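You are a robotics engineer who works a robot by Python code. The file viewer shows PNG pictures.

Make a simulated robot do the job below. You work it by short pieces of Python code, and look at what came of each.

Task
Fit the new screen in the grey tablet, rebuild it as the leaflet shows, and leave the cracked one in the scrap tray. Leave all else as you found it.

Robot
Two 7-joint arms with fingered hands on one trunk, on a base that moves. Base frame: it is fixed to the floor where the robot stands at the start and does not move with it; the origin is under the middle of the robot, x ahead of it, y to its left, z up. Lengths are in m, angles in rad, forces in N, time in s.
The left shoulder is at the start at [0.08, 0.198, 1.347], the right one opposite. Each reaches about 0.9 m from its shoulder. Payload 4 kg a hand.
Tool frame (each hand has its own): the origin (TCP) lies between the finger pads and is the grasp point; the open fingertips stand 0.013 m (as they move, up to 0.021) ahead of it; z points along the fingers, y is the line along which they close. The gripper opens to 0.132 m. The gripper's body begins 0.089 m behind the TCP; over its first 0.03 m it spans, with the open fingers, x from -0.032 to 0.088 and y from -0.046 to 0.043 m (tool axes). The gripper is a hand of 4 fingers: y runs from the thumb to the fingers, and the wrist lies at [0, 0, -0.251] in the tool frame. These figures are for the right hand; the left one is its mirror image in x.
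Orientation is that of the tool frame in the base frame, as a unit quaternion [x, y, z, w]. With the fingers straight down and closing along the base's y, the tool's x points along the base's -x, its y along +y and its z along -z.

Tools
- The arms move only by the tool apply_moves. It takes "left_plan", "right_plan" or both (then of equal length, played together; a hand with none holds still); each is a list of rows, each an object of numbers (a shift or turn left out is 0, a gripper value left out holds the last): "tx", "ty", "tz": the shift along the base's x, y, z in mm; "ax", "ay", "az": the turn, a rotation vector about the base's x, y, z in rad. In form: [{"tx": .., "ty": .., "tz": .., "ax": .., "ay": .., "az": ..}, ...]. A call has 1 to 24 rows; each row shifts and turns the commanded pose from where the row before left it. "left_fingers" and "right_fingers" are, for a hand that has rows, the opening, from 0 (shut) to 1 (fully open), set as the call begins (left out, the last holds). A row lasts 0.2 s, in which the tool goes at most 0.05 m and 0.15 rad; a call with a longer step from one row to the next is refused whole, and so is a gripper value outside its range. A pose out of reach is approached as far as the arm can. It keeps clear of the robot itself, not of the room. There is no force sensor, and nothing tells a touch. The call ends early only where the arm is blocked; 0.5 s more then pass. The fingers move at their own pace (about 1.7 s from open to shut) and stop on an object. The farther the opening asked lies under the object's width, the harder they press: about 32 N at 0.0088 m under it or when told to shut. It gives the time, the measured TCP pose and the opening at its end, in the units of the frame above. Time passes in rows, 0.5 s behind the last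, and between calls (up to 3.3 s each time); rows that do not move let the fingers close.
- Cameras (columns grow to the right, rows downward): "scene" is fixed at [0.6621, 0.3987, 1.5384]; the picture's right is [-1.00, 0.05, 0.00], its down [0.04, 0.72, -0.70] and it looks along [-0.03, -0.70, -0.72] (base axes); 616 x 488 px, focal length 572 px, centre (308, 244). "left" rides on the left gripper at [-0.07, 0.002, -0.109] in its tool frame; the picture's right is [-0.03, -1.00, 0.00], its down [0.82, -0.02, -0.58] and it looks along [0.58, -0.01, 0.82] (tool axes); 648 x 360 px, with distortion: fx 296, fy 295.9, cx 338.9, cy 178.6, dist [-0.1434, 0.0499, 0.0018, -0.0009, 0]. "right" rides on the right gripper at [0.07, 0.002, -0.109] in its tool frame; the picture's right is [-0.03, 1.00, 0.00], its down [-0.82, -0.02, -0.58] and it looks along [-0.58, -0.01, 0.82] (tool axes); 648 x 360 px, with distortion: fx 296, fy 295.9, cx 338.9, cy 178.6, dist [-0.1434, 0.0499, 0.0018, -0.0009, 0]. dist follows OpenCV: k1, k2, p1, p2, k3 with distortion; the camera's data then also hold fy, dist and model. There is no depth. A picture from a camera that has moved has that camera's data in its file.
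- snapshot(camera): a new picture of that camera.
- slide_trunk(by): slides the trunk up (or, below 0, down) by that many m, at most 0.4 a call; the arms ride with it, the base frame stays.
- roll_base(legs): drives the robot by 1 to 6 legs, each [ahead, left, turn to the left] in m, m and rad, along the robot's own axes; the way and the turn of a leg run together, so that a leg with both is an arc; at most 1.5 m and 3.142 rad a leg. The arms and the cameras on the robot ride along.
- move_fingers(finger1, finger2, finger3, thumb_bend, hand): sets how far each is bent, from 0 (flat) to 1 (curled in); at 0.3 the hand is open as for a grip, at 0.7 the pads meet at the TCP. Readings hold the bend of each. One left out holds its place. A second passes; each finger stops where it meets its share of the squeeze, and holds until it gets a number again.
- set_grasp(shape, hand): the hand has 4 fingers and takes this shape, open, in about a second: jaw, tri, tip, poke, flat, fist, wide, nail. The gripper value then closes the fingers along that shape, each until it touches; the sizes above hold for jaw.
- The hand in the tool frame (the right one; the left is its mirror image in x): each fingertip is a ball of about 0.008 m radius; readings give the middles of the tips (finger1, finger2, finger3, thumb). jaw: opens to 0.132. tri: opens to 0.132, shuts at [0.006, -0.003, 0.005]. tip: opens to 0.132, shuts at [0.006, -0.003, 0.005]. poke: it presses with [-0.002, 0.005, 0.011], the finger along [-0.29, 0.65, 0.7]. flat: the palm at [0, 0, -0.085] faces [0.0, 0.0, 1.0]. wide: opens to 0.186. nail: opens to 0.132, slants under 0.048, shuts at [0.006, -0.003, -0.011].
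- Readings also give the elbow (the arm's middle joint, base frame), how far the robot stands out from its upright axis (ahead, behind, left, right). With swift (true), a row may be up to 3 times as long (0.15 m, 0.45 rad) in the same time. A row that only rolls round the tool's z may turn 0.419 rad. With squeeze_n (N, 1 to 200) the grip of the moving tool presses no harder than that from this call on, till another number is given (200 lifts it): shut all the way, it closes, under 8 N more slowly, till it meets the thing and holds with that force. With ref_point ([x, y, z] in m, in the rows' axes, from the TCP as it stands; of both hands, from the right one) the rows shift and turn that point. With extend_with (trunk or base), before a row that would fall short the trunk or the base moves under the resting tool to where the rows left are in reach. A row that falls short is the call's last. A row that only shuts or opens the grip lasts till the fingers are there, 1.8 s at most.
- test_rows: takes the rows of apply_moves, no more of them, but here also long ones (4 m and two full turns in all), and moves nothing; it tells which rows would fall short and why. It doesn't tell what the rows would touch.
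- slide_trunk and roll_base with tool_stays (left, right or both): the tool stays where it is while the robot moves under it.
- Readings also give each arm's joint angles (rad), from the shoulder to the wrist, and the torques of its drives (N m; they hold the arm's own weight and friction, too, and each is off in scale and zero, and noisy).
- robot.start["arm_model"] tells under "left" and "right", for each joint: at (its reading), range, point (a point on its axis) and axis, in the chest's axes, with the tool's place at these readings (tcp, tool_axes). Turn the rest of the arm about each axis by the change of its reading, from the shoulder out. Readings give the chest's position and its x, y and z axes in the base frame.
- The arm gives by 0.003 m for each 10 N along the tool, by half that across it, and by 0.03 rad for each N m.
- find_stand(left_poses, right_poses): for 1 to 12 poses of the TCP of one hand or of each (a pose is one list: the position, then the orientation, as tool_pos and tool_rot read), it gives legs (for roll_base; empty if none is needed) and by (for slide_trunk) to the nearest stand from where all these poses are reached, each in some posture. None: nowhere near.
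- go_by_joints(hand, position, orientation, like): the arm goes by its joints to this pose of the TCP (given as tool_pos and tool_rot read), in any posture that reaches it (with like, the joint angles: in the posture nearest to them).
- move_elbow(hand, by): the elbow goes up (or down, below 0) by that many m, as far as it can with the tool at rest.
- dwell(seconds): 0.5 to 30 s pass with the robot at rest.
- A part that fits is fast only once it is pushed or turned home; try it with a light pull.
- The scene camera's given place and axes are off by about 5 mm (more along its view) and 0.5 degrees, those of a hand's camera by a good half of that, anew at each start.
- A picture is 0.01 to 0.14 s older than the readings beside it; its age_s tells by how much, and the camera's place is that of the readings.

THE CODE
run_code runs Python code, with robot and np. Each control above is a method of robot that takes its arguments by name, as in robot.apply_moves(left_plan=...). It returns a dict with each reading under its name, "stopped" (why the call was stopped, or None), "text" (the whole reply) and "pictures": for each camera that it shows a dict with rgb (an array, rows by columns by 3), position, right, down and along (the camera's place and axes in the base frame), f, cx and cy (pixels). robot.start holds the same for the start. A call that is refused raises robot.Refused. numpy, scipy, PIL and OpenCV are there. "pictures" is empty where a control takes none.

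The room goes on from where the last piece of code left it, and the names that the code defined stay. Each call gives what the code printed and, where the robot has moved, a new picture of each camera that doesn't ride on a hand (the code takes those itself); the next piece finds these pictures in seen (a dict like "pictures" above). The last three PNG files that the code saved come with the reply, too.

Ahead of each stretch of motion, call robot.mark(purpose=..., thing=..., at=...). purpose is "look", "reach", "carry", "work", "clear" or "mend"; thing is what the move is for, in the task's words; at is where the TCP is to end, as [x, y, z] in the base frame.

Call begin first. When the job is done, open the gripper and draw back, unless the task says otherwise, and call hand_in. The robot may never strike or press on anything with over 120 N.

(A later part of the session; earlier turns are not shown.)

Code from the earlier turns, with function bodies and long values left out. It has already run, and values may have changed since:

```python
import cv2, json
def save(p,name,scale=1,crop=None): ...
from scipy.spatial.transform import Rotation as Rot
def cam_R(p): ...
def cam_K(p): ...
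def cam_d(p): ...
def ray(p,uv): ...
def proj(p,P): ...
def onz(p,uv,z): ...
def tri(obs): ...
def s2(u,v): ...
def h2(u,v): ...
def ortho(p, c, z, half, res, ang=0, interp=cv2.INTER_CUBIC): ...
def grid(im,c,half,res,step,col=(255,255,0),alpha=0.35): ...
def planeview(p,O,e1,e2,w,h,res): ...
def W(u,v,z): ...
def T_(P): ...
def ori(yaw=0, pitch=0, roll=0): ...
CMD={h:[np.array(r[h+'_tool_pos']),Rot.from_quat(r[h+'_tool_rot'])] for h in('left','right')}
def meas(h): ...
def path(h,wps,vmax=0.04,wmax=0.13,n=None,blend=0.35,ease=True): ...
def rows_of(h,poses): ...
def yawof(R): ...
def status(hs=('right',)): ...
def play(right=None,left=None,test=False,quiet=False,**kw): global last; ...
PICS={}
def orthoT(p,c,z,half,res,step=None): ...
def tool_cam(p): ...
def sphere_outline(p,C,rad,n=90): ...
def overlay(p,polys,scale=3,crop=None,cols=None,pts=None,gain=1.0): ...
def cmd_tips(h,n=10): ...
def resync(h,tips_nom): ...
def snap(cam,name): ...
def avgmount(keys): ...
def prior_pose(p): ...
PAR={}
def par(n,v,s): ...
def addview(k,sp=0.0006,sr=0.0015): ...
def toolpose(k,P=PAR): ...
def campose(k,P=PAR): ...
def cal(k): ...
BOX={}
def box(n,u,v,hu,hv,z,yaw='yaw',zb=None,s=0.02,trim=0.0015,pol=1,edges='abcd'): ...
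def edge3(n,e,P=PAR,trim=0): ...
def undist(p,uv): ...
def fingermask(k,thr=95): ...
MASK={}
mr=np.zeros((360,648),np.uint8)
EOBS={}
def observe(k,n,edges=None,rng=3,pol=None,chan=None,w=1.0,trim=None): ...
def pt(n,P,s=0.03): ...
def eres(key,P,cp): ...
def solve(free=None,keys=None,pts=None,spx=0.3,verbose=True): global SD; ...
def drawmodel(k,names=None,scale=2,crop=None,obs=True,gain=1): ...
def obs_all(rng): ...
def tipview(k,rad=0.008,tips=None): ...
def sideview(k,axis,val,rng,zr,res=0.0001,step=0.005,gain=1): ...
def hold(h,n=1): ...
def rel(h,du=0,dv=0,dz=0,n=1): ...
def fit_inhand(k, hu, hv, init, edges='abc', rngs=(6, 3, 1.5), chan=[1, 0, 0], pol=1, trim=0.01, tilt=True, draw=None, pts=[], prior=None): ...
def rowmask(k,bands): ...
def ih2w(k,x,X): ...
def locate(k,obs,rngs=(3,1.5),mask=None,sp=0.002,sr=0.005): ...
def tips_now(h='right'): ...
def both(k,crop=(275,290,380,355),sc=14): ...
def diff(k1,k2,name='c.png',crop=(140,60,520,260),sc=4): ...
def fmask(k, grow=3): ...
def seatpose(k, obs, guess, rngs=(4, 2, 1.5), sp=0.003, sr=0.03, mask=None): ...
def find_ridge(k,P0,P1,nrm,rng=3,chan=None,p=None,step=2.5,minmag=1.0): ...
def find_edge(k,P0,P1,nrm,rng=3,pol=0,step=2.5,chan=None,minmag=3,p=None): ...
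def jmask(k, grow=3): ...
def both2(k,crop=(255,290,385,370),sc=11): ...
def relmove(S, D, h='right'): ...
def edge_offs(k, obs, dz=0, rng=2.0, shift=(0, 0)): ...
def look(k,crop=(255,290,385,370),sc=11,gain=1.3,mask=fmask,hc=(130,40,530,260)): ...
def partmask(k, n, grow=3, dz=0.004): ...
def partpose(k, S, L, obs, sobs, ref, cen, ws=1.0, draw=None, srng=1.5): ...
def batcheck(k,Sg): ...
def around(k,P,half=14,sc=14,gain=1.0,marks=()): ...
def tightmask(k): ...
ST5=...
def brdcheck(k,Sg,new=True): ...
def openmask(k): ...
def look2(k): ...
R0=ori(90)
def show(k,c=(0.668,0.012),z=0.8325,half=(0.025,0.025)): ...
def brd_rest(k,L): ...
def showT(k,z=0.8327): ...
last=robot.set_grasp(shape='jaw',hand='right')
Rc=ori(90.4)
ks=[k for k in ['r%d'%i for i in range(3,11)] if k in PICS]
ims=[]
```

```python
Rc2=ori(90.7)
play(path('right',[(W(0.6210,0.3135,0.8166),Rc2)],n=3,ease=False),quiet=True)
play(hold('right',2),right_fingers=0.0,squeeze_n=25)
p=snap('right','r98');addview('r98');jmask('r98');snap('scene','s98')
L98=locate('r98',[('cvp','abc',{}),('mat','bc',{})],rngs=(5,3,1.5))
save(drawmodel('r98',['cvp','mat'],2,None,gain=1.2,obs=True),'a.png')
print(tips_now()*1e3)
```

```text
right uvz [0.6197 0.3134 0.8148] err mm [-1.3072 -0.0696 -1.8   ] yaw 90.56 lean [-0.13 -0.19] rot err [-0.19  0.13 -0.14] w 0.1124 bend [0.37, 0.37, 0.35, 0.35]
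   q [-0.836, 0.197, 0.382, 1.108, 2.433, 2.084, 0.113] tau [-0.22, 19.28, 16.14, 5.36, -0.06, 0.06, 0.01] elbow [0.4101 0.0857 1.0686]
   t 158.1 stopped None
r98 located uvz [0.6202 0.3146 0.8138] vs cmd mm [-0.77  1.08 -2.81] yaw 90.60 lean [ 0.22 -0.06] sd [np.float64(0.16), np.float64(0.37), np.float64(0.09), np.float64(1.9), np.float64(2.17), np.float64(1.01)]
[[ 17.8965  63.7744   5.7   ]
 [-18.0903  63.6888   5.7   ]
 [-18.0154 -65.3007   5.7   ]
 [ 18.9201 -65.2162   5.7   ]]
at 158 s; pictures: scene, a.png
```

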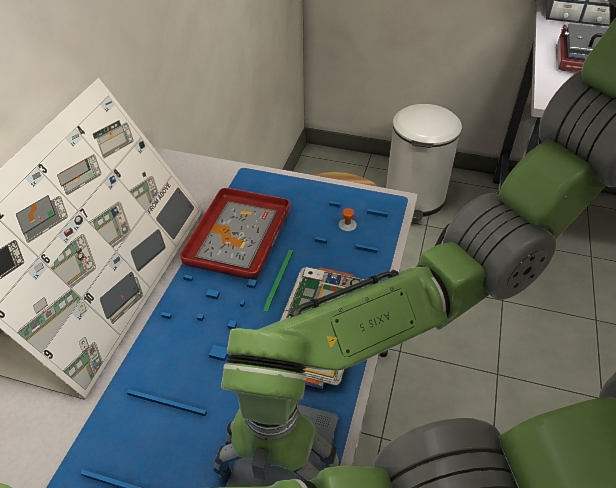

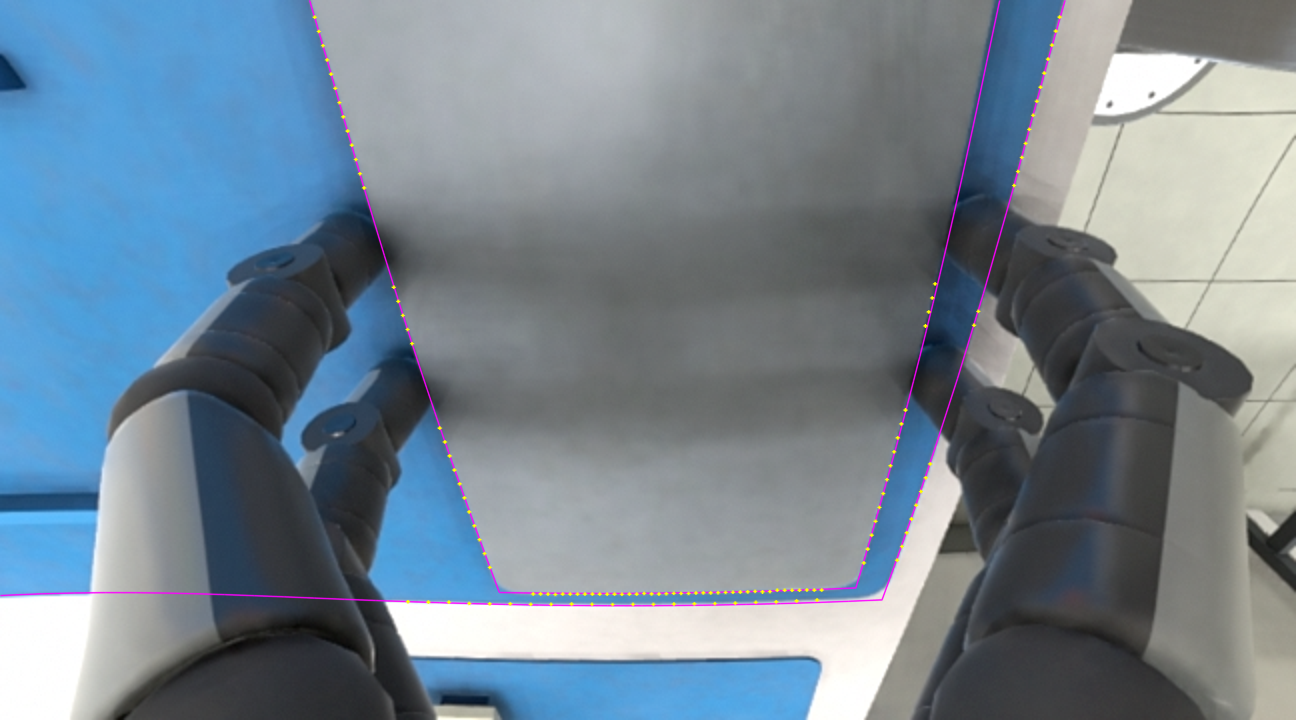

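```python
robot.mark(purpose='carry',thing='back cover',at=[float(x) for x in W(0.6316,0.0758,0.841)])
Rs=ori(90.2)
pl=[(W(0.6210,0.3135,0.822),Rc2),(W(0.6210,0.3135,0.835),Rc2)]
CMD_save=[CMD['right'][0].copy(),CMD['right'][1]];CMD['right']=[pl[-1][0].copy(),pl[-1][1]]
p2=path('right',[(W(0.6215,0.311,0.872),Rc2),(W(0.626,0.20,0.878),Rs),(W(0.6316,0.0758,0.872),Rs),(W(0.6316,0.0758,0.852),Rs)],vmax=0.028,blend=0.5)
CMD['right']=CMD_save
print(len(pl+p2));print(np.array([T_(q[0]) for q in pl+p2]))
play(pl+p2)
p=snap('right','r99');addview('r99');jmask('r99');snap('scene','s99')
save(drawmodel('r99',['cov','mat','k4','k8','k5','k1','k2','k3','k6','k7','cA','cB'],2,None,gain=1.2,obs=False),'a.png')
save(overlay(PICS['s99'],[],7,(250,255,385,400),gain=1.4),'b.png')
```

```text
15
[[0.621  0.3135 0.822 ]
 [0.621  0.3135 0.835 ]
 [0.6212 0.3127 0.8463]
 [0.6215 0.309  0.8654]
 [0.6223 0.2901 0.8731]
 [0.6234 0.2649 0.8745]
 [0.6244 0.2397 0.8759]
 [0.6254 0.2145 0.8772]
 [0.6265 0.1893 0.8774]
 [0.6276 0.1641 0.8763]
 [0.6288 0.139  0.8751]
 [0.6299 0.1138 0.8738]
 [0.631  0.0888 0.8724]
 [0.6316 0.0763 0.8628]
 [0.6316 0.0758 0.852 ]]
right uvz [0.6323 0.0761 0.8513] err mm [ 0.7497  0.2912 -0.7   ] yaw 90.08 lean [-0.09  0.07] rot err [ 0.07  0.09 -0.12] w 0.1099 bend [0.38, 0.38, 0.36, 0.36]
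   q [-0.314, -0.356, 0.73, 1.482, 2.262, 2.358, -0.572] tau [-0.36, 9.48, 14.82, 5.37, -0.06, -0.03, 0.01] elbow [ 0.3438 -0.0193  1.0525]
   t 161.5 stopped None
at 162 s; pictures: scene, a.png, b.png
```

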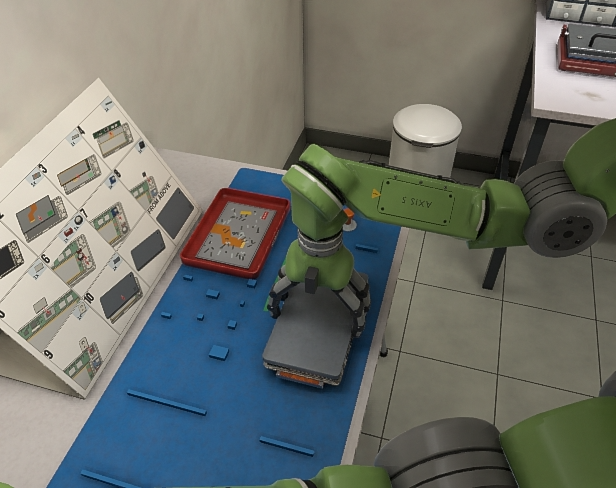

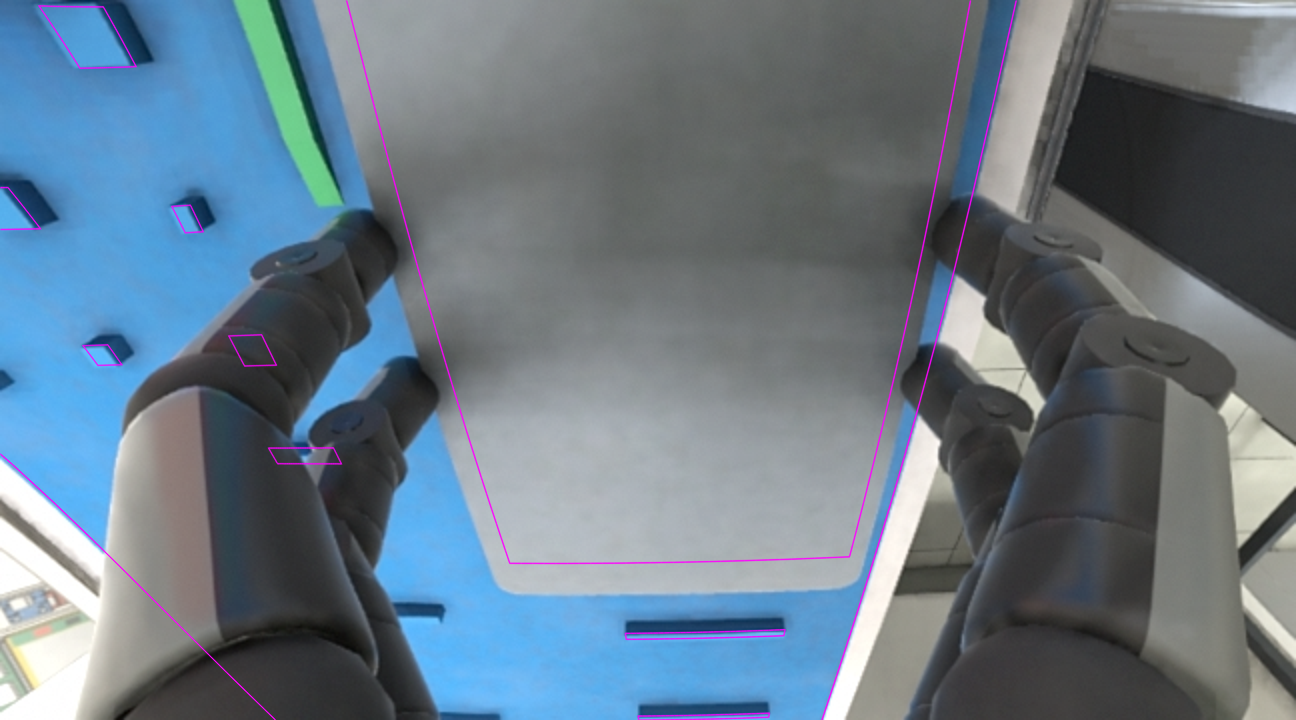

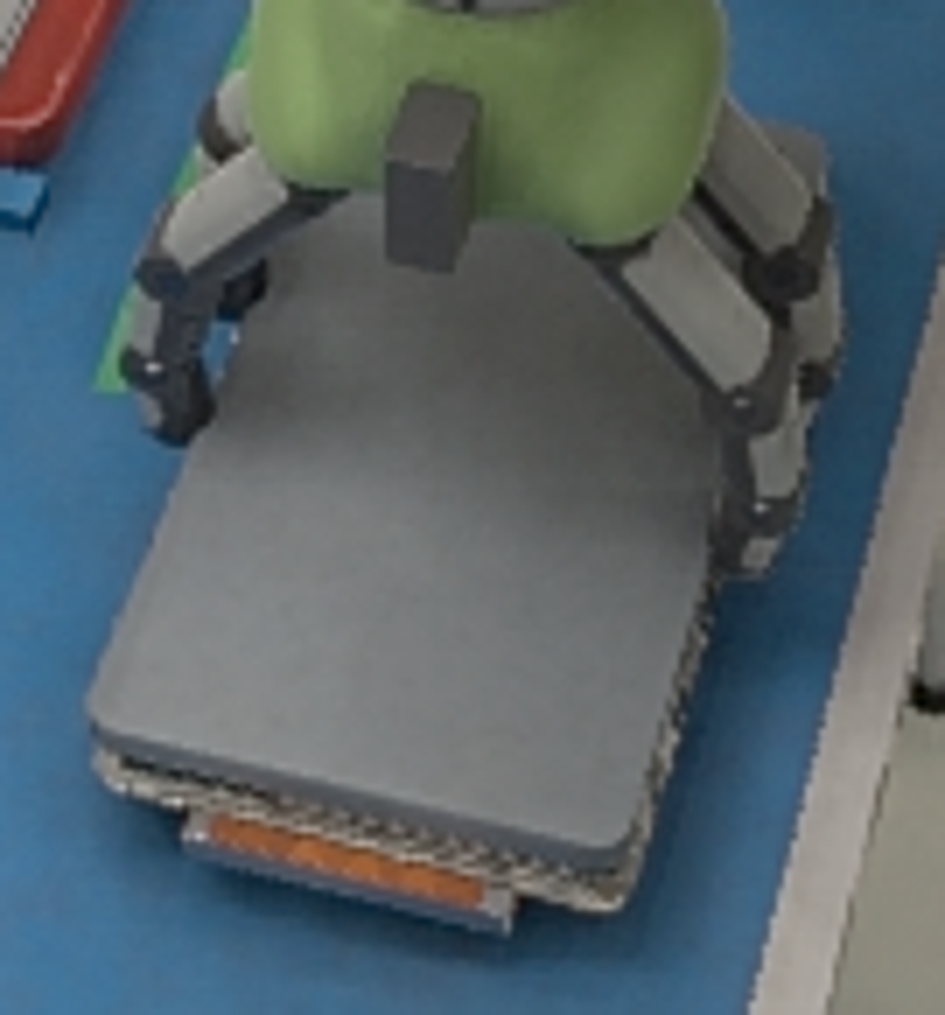

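```python
ST6=[('k4',None,{'w':0.6}),('k8',None,{'w':0.6}),('k5',None,{'w':0.6}),('k3',None,{'w':0.6}),('mat','c',{}),('cA',None,{'w':0.6}),('cB',None,{'w':0.6})]
COVP=[('cov','abc',{})]
print([k for k in PICS if k[0]=='s'][:14])
def covcheck(k,Sg,new=True,ref='s0'):
    if new:
        snap('right','r'+k);addview('r'+k);snap('scene','s'+k)
    jmask('r'+k)
    S=seatpose('r'+k,COVP,Sg,rngs=(4,2,1.5),sr=0.01);partmask('r'+k,'cov',dz=0.008,grow=2)
    for q in [q for q in EOBS if q[0]=='r'+k]: EOBS.pop(q)
    for i in range(6): PAR[f'v_r{k}_{i}']=0.0
    L=locate('r'+k,ST6,rngs=(5,3,1.5))
    Rw=L[1]*S[1].inv();C=W(0.6324,0.0761,0.8372)
    print('hand only',(T_(L[0]+Rw.apply(C-S[0])-C)*1e3).round(2),np.degrees(T_(Rw.as_rotvec())).round(2))
    t,r=partpose(k,S,L,COVP,[('cov','abc',{})],ref,(0.6324,0.0761,0.8372),draw='b.png')
    return S,L,t,r
Sg=(W(0.6314,0.0763,0.8397),ori(90.2))
S99,L99,t,r=covcheck('99',Sg,new=False)
save(drawmodel('r99',[o[0] for o in ST6],2,None,gain=1.2,obs=True),'a.png')
print(edge_offs('s0',[('cov','abcd',{})]))
```

```text
['s0', 's3', 's4', 's5', 's6', 's7', 's11', 's13', 's13b', 's14', 's15', 's16', 's17', 's18']
r99p located uvz [0.6311 0.0766 0.8408] vs cmd mm [-0.33  0.32  1.08] yaw 89.93 lean [ 0.07 -1.08] sd [np.float64(0.19), np.float64(0.42), np.float64(0.11), np.float64(2.31), np.float64(3.75), np.float64(1.09)]
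r99 located uvz [0.6321 0.0762 0.8502] vs cmd mm [ 0.47  0.36 -1.77] yaw 90.14 lean [-0.05  0.09] sd [np.float64(0.43), np.float64(0.23), np.float64(0.2), np.float64(0.8), np.float64(3.72), np.float64(1.13)]
hand only [ 0.99 -0.38  9.43] [1.16 0.13 0.2 ]
99 part off seat: uvz mm [ 1.04 -0.49  9.43] rot about u,v,z deg [1.2  0.22 0.2 ] sd [0.08 0.1  0.06] [0.06 0.13 0.03] n scene 70
{'cova': (0.0, 38), 'covb': (0.21, 26), 'covc': (-1.56, 39), 'covd': (-0.13, 22)}
at 162 s; pictures: b.png, a.png
```

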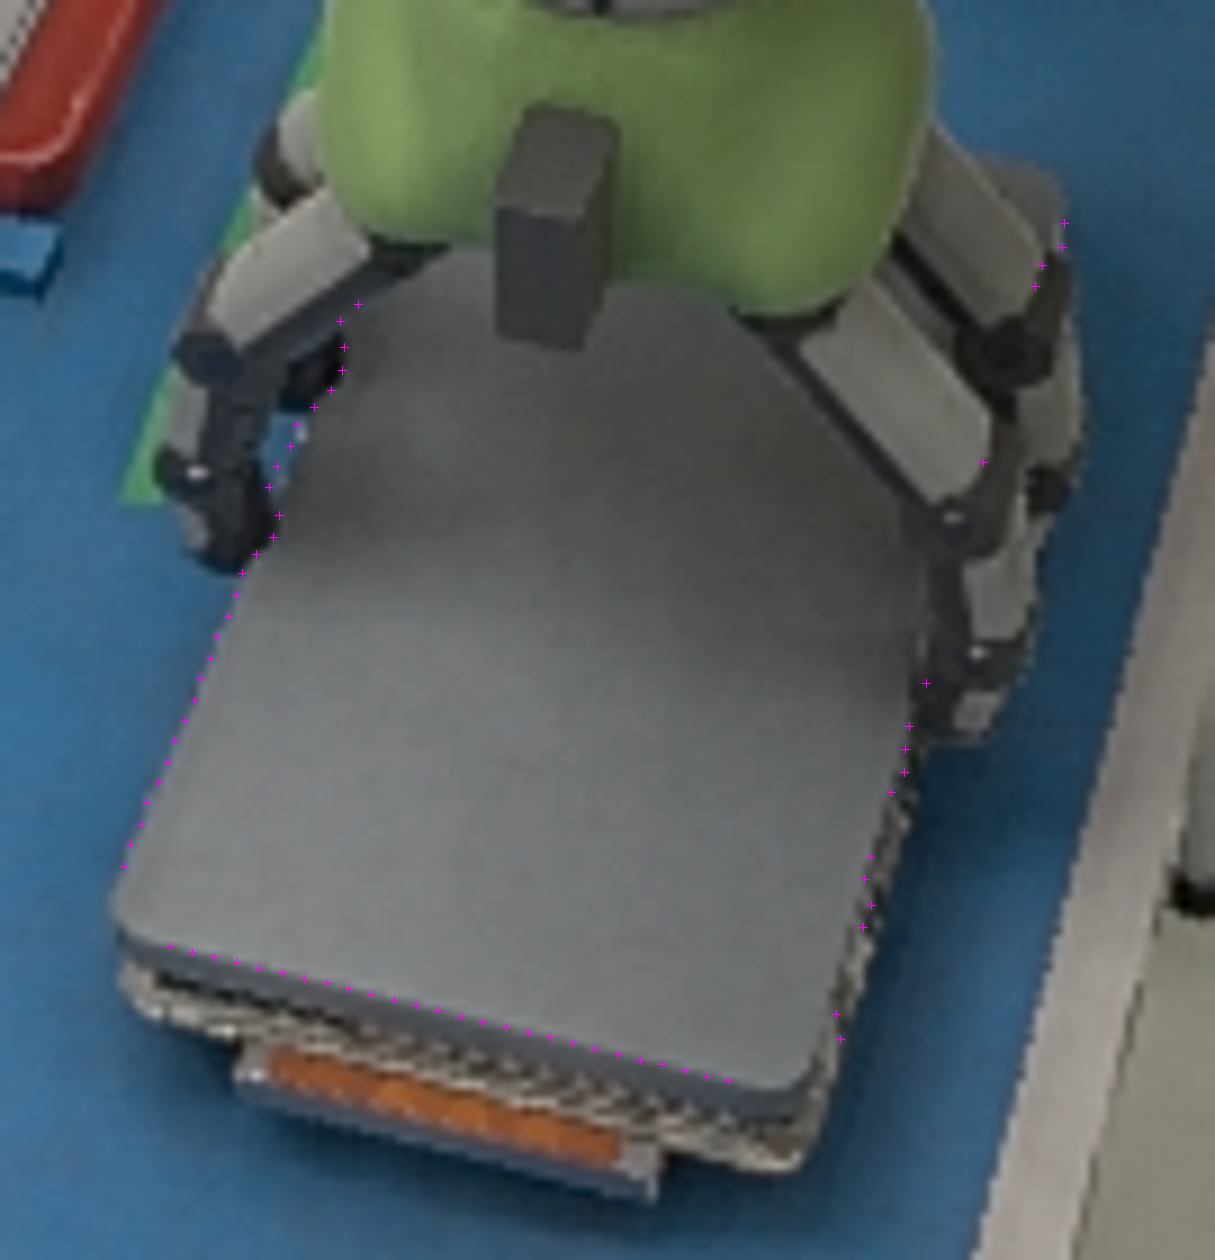

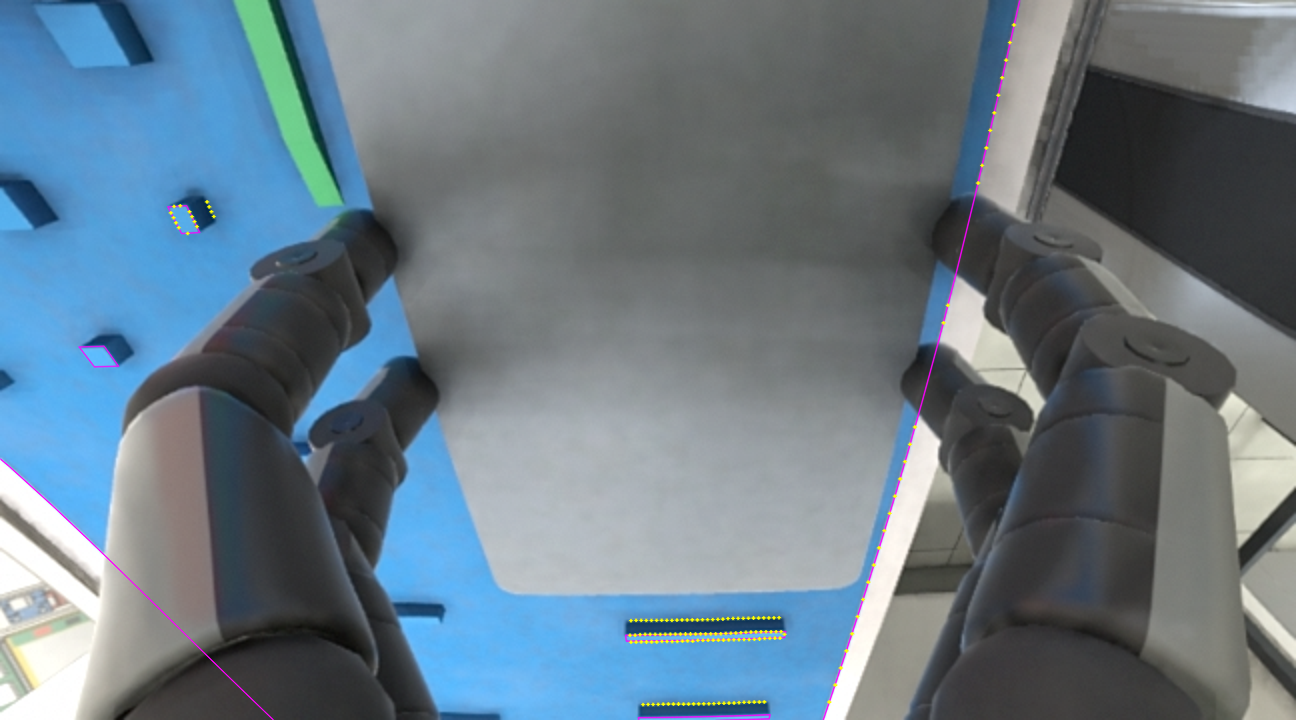

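```python
D=(S99[0]+W(0,0,0.0043),S99[1])
q=relmove(L99,D);print(T_(q[0]),np.degrees(T_((q[1]*CMD['right'][1].inv()).as_rotvec())))
play(path('right',[q],n=3,ease=False))
ST6=ST6+[('k6',None,{'w':0.6}),('k7',None,{'w':0.6})]
S100,L100,t,r=covcheck('100',S99)
save(drawmodel('r100',[o[0] for o in ST6],2,None,gain=1.2,obs=True),'a.png')
```

```text
[0.6306 0.0762 0.8469] [-1.1614 -0.1267 -0.2015]
right uvz [0.631  0.076  0.8459] err mm [ 0.384  -0.2075 -0.9529] yaw 90.24 lean [ 0.13 -1.21] rot err [-0.05  0.    0.24] w 0.1099 bend [0.38, 0.38, 0.36, 0.36]
   q [-0.333, -0.354, 0.717, 1.48, 2.251, 2.34, -0.548] tau [0.38, 10.63, 14.53, 5.6, -0.08, -0.14, 0.0] elbow [ 0.341  -0.0189  1.0531]
   t 162.4 stopped None
r100p located uvz [0.6311 0.0767 0.8408] vs cmd mm [0.   0.06 0.01] yaw 89.94 lean [ 0.09 -1.12] sd [np.float64(0.19), np.float64(0.42), np.float64(0.11), np.float64(2.34), np.float64(3.78), np.float64(1.09)]
r100 located uvz [0.6308 0.0768 0.8456] vs cmd mm [ 0.22  0.57 -1.3 ] yaw 90.17 lean [ 0.11 -1.27] sd [np.float64(0.42), np.float64(0.21), np.float64(0.21), np.float64(0.84), np.float64(3.86), np.float64(1.15)]
hand only [-0.24  0.13  4.76] [-0.15 -0.02  0.23]
100 part off seat: uvz mm [-0.21  0.04  4.77] rot about u,v,z deg [-0.13  0.03  0.23] sd [0.08 0.1  0.05] [0.06 0.14 0.03] n scene 79
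at 162 s; pictures: scene, b.png, a.png
```

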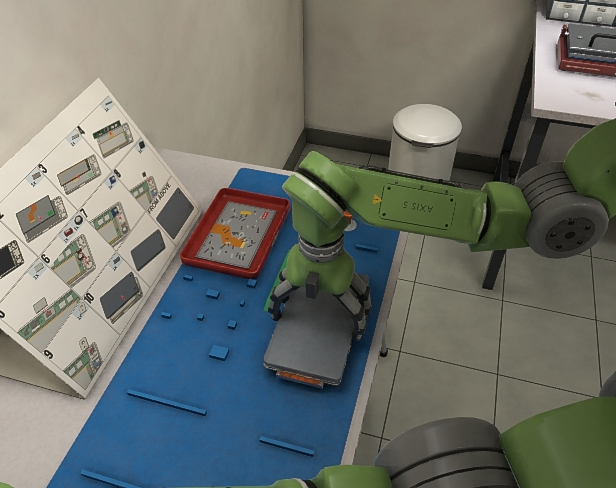

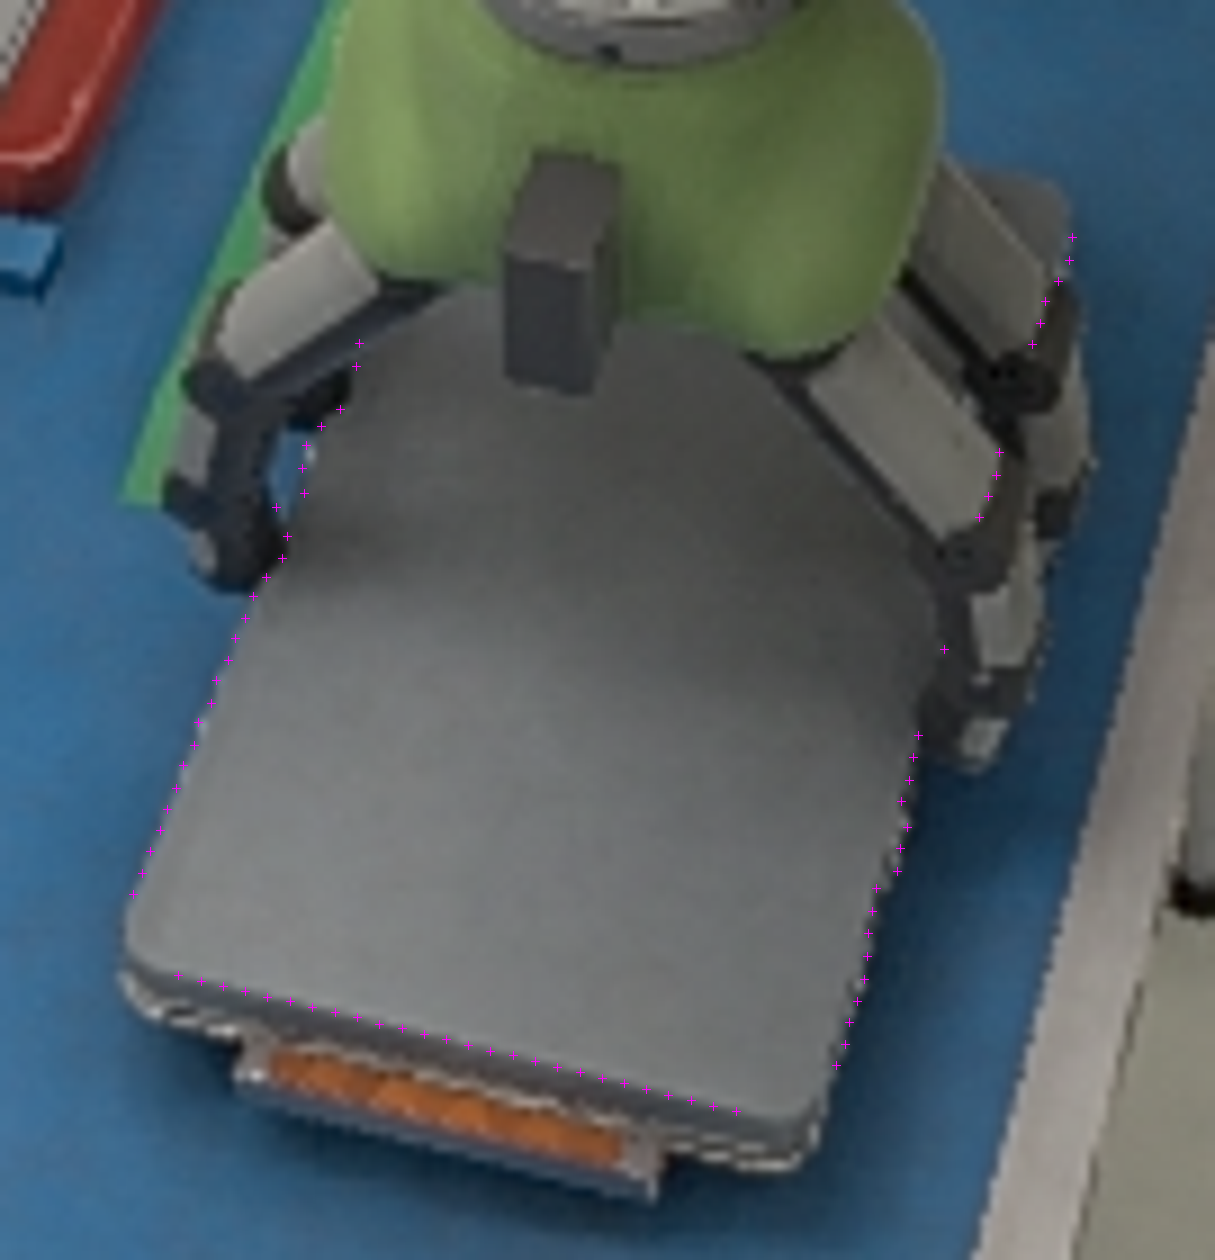

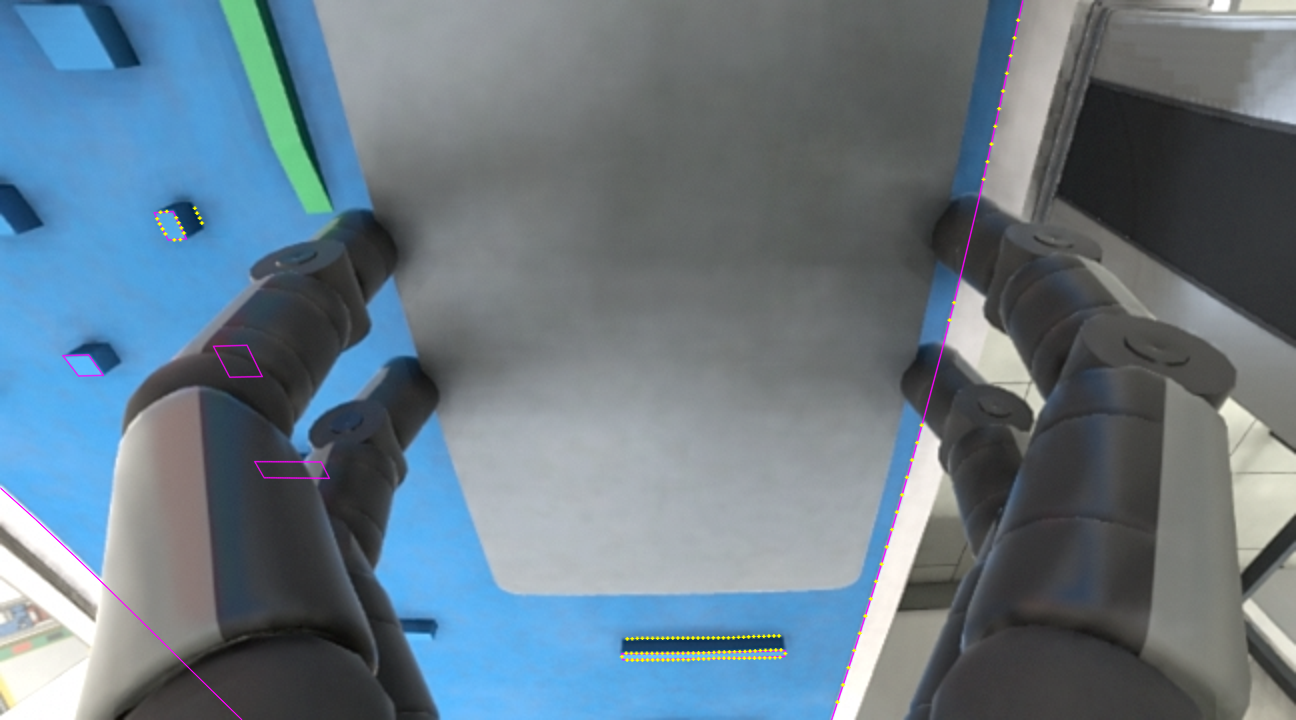

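```python
tau0=np.array(last['right_joint torques'])
p0,Rq=CMD['right'];Rn=Rot.from_rotvec(W(np.radians(0.1),0,np.radians(-0.28)))*Rq
play([(p0+W(0.0001,0,-0.001),Rn),(p0+W(0.0001,0,-0.0026),Rn),(p0+W(0.0001,0,-0.0042),Rn),(p0+W(0.0001,0,-0.0055),Rn)])
print((np.array(last['right_joint torques'])-tau0).round(2))
S101,L101,t,r=covcheck('101',S100)
save(np.hstack([overlay(PICS[k],[],9,(258,335,360,395),gain=1.4) for k in ('s0','s101')]),'a.png')
```

```text
right uvz [0.629  0.0763 0.8418] err mm [-1.7118  0.0504  0.4471] yaw 89.66 lean [ 0.05 -1.31] rot err [-0.24  0.07 -0.06] w 0.1099 bend [0.38, 0.38, 0.36, 0.36]
   q [-0.333, -0.346, 0.7, 1.477, 2.264, 2.321, -0.525] tau [-0.01, 9.98, 13.61, 4.85, 0.0, 0.02, -0.01] elbow [ 0.3416 -0.0183  1.052 ]
   t 163.5 stopped None
[-0.39 -0.65 -0.92 -0.75  0.08  0.16 -0.01]
r101p located uvz [0.6312 0.0768 0.8407] vs cmd mm [ 0.13  0.08 -0.12] yaw 89.87 lean [ 0.22 -1.35] sd [np.float64(0.19), np.float64(0.41), np.float64(0.11), np.float64(2.32), np.float64(3.71), np.float64(1.09)]
r101 located uvz [0.6312 0.0766 0.8404] vs cmd mm [ 0.5   0.35 -0.92] yaw 89.69 lean [ 0.13 -1.29] sd [np.float64(0.43), np.float64(0.22), np.float64(0.21), np.float64(0.83), np.float64(3.98), np.float64(1.17)]
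hand only [-0.01 -0.17 -0.24] [ 0.06  0.09 -0.18]
101 part off seat: uvz mm [-0.03 -0.13 -0.27] rot about u,v,z deg [ 0.06  0.08 -0.18] sd [0.07 0.1  0.05] [0.05 0.12 0.03] n scene 73
at 163 s; pictures: scene, b.png, a.png
```

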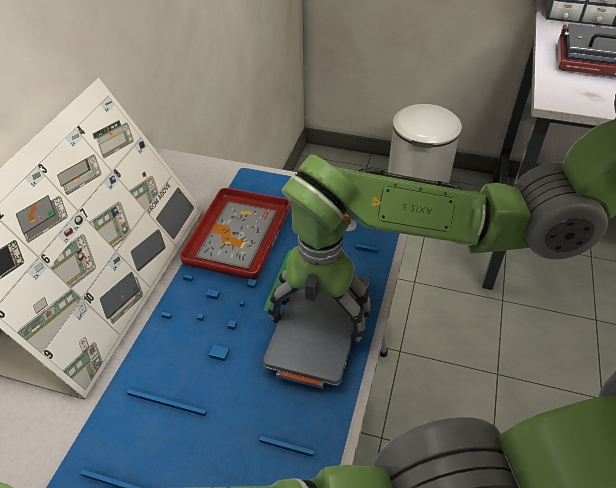

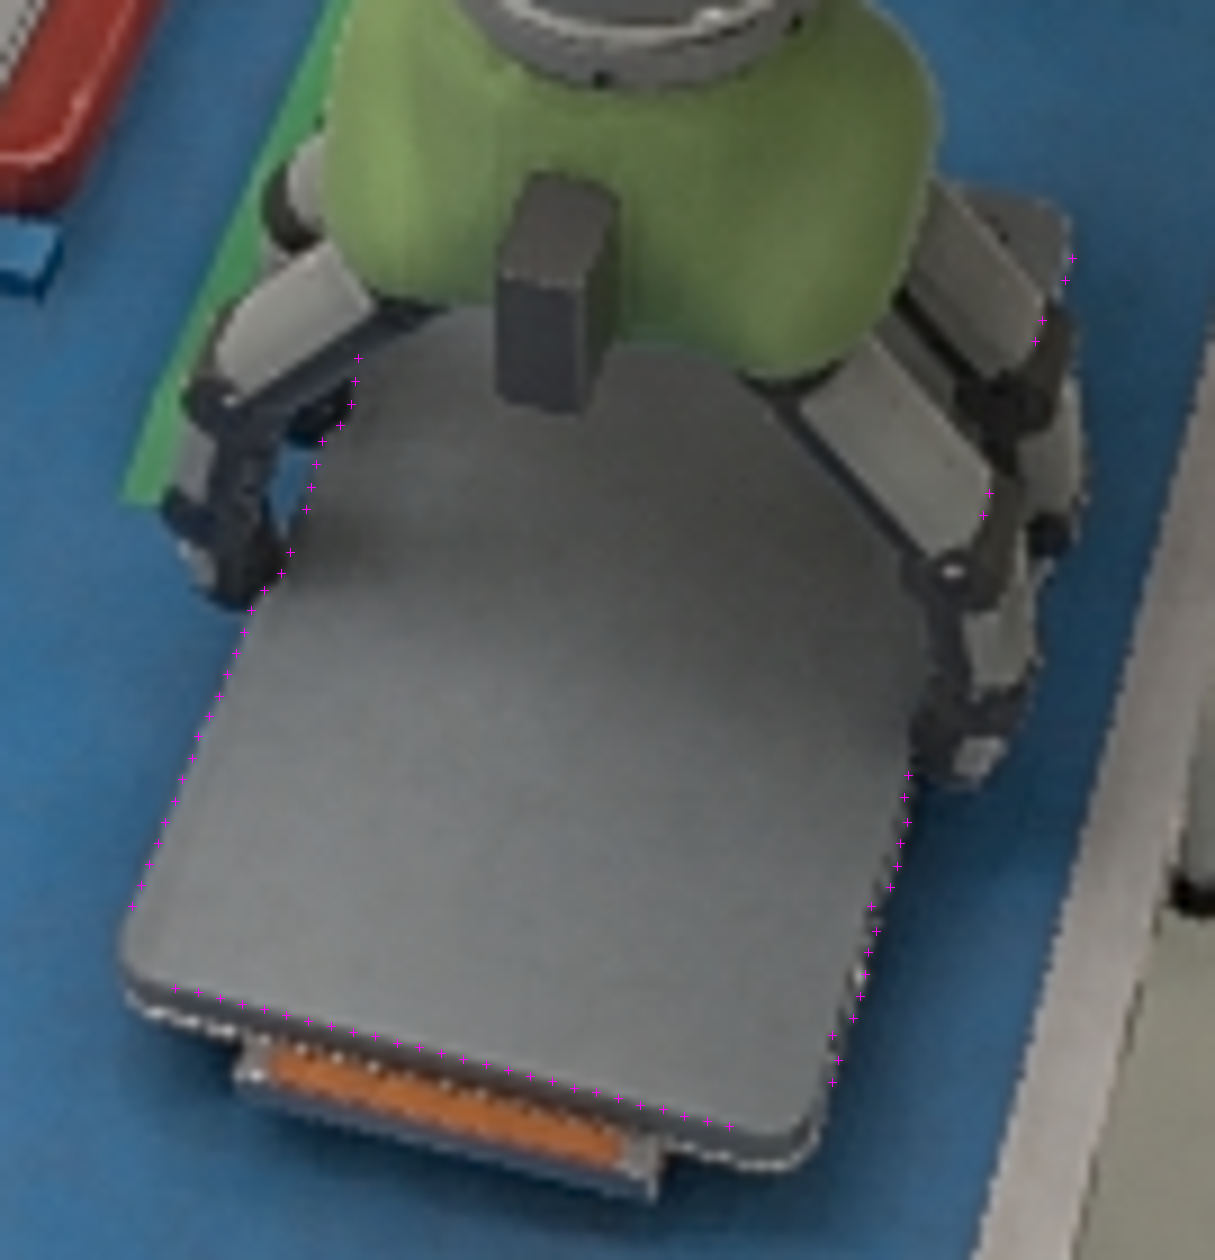

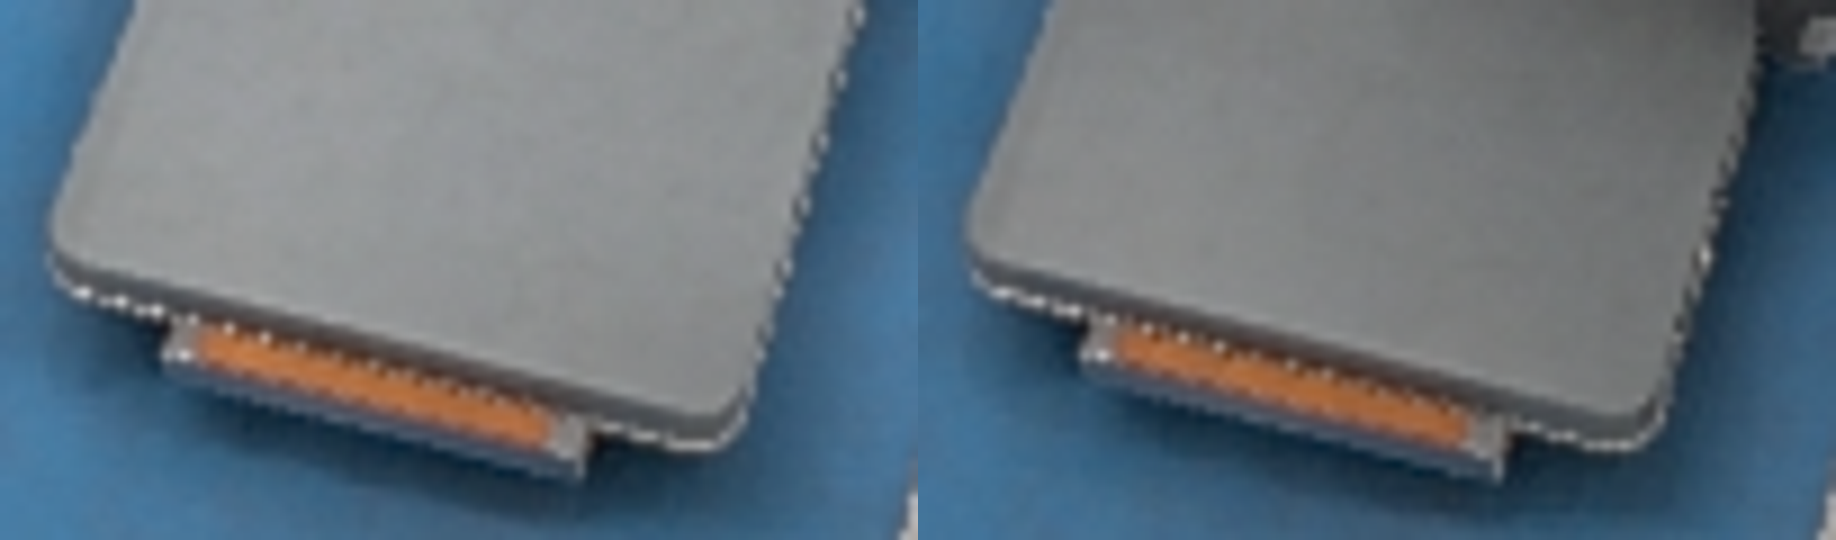

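```python
save(overlay(PICS['s101'],[],6,(0,70,210,410),gain=1.0),'a.png')
save(PICS['r2'],'b.png',2)
print([k for k in PICS if k[0]=='l'])
```

```text
['l0', 'l1', 'l2']
at 163 s; pictures: b.png
```

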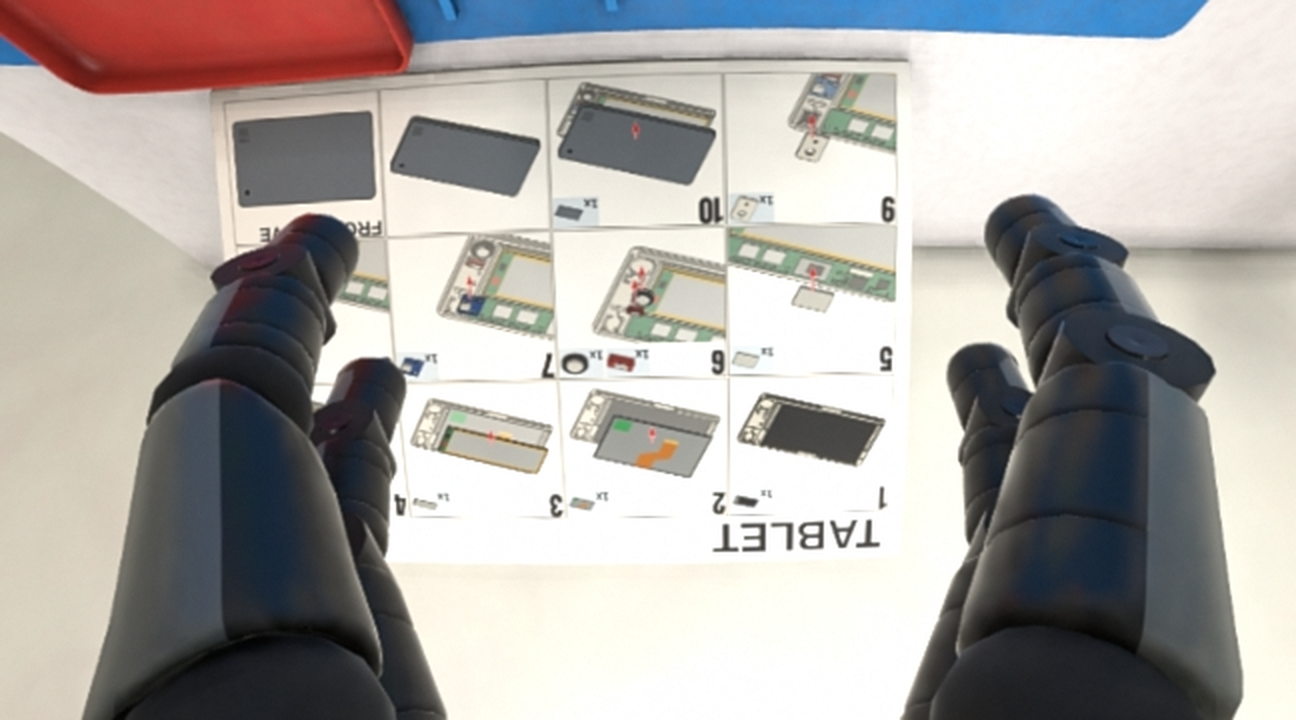

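```python
robot.mark(purpose='work',thing='back cover',at=[float(x) for x in W(0.6307,0.0762,0.8405)])
p1,Rn=CMD['right'];p1=p1.copy()
play([(p1+W(0,0,-d),Rn) for d in (0.003,0.006,0.008,0.008)])
print((np.array(last['right_joint torques'])-tau0).round(2))
S102,L102,t,r=covcheck('102',S101)
save(np.hstack([overlay(PICS[k],[],9,(258,335,360,395),gain=1.4) for k in ('s0','s102')]),'b.png')
```

```text
right uvz [0.6289 0.076  0.839 ] err mm [-1.8349 -0.2042  5.6471] yaw 89.66 lean [ 0.19 -1.12] rot err [-0.06 -0.07 -0.06] w 0.1098 bend [0.38, 0.38, 0.36, 0.36]
   q [-0.332, -0.339, 0.693, 1.475, 2.272, 2.313, -0.522] tau [-0.02, 5.19, 7.21, 2.03, 0.8, 0.17, 0.03] elbow [ 0.3383 -0.0146  1.0447]
   t 164.3 stopped None
[-0.4  -5.44 -7.32 -3.57  0.88  0.31  0.03]
r102p located uvz [0.6313 0.0769 0.8398] vs cmd mm [ 0.06  0.16 -0.84] yaw 89.89 lean [ 0.31 -1.15] sd [np.float64(0.19), np.float64(0.42), np.float64(0.11), np.float64(2.33), np.float64(3.77), np.float64(1.1)]
r102 located uvz [0.6305 0.0775 0.8384] vs cmd mm [-0.21  1.27  5.07] yaw 89.58 lean [ 0.26 -0.85] sd [np.float64(0.5), np.float64(0.71), np.float64(0.99), np.float64(3.28), np.float64(4.02), np.float64(2.03)]
hand only [-0.77  0.59 -1.41] [ 0.3   0.04 -0.31]
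102 part off seat: uvz mm [-0.66 -0.15 -1.27] rot about u,v,z deg [ 0.48  0.17 -0.37] sd [0.08 0.11 0.06] [0.06 0.15 0.05] n scene 65
at 164 s; pictures: scene, b.png
```

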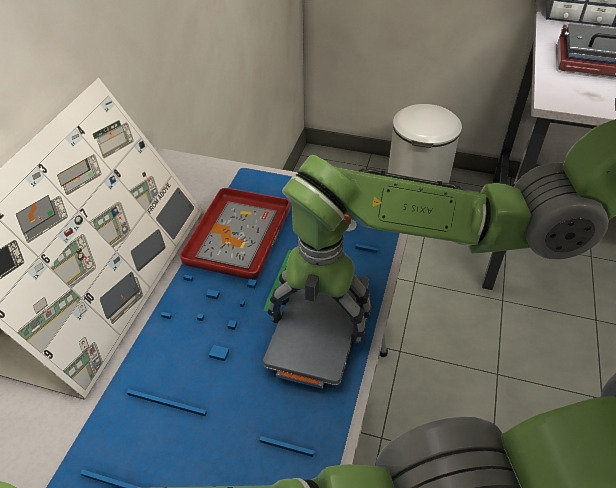

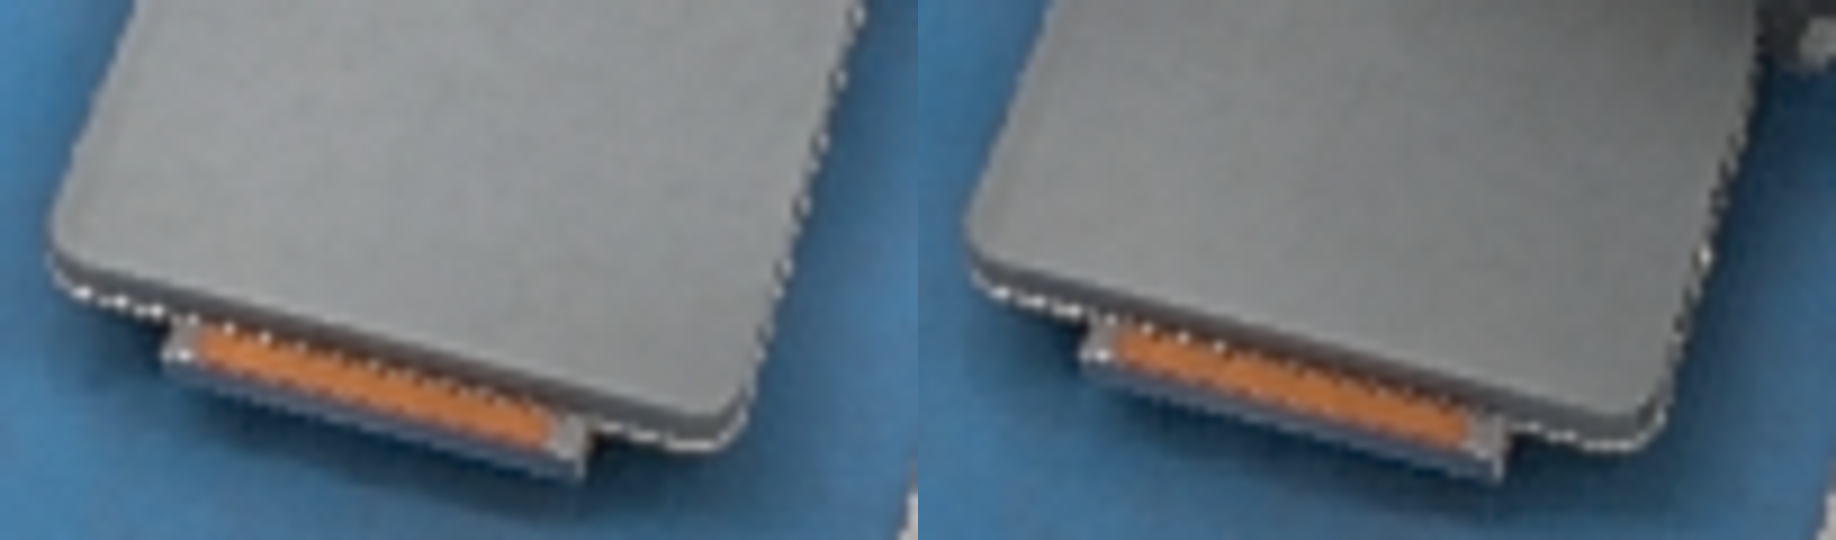

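```python
for k in ('s0','s3','s5','s101','s102'): print(k,edge_offs(k,[('cov','abcd',{})]))
play([(p1+W(0,0,-d),Rn) for d in (0.004,0.0005,-0.0012,-0.0022)])
print((np.array(last['right_joint torques'])-tau0).round(2))
S103,L103,t,r=covcheck('103',S102)
print(edge_offs('s103',[('cov','abcd',{})]))
save(np.hstack([overlay(PICS[k],[],9,(258,335,360,395),gain=1.4) for k in ('s102','s103')]),'b.png')
save(drawmodel('r103',[o[0] for o in ST6],2,None,gain=1.2,obs=True),'a.png')
```

```text
s0 {'cova': (0.0, 38), 'covb': (0.21, 26), 'covc': (-1.56, 39), 'covd': (-0.13, 22)}
s3 {'cova': (0.08, 38), 'covb': (0.2, 26), 'covc': (-1.61, 34), 'covd': (-0.12, 20)}
s5 {'cova': (-0.11, 28), 'covb': (0.18, 26), 'covc': (0.1, 34), 'covd': (-1.99, 8)}
s101 {'cova': (0.01, 27), 'covb': (0.2, 26), 'covc': (0.02, 31), 'covd': (-1.61, 12)}
s102 {'cova': (-0.01, 27), 'covb': (0.25, 26), 'covc': (0.06, 30), 'covd': (-1.78, 11)}
right uvz [0.6302 0.0763 0.8421] err mm [-0.5415  0.0344 -1.4529] yaw 89.66 lean [ 0.05 -1.31] rot err [-0.24  0.07 -0.06] w 0.1098 bend [0.38, 0.38, 0.36, 0.36]
   q [-0.333, -0.347, 0.703, 1.477, 2.26, 2.328, -0.529] tau [0.0, 11.88, 16.89, 6.67, -0.02, 0.33, -0.03] elbow [ 0.3432 -0.018   1.0518]
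   t 165.3 stopped None
[-0.38  1.25  2.36  1.07  0.06  0.47 -0.03]
r103p located uvz [0.6311 0.0767 0.8412] vs cmd mm [-0.16 -0.21  1.34] yaw 89.88 lean [ 0.15 -1.33] sd [np.float64(0.19), np.float64(0.42), np.float64(0.11), np.float64(2.35), np.float64(3.81), np.float64(1.09)]
r103 located uvz [0.6312 0.0769 0.8411] vs cmd mm [ 0.46  0.61 -2.5 ] yaw 89.69 lean [-0.03 -1.3 ] sd [np.float64(0.41), np.float64(0.22), np.float64(0.2), np.float64(0.82), np.float64(3.82), np.float64(1.16)]
hand only [ 0.06  0.14 -0.12] [ 0.03  0.17 -0.19]
103 part off seat: uvz mm [-0.    0.04 -0.13] rot about u,v,z deg [ 0.07  0.08 -0.19] sd [0.08 0.1  0.05] [0.06 0.14 0.03] n scene 72
{'cova': (0.04, 27), 'covb': (0.24, 26), 'covc': (0.21, 30), 'covd': (-1.48, 9)}
at 165 s; pictures: scene, b.png, a.png
```

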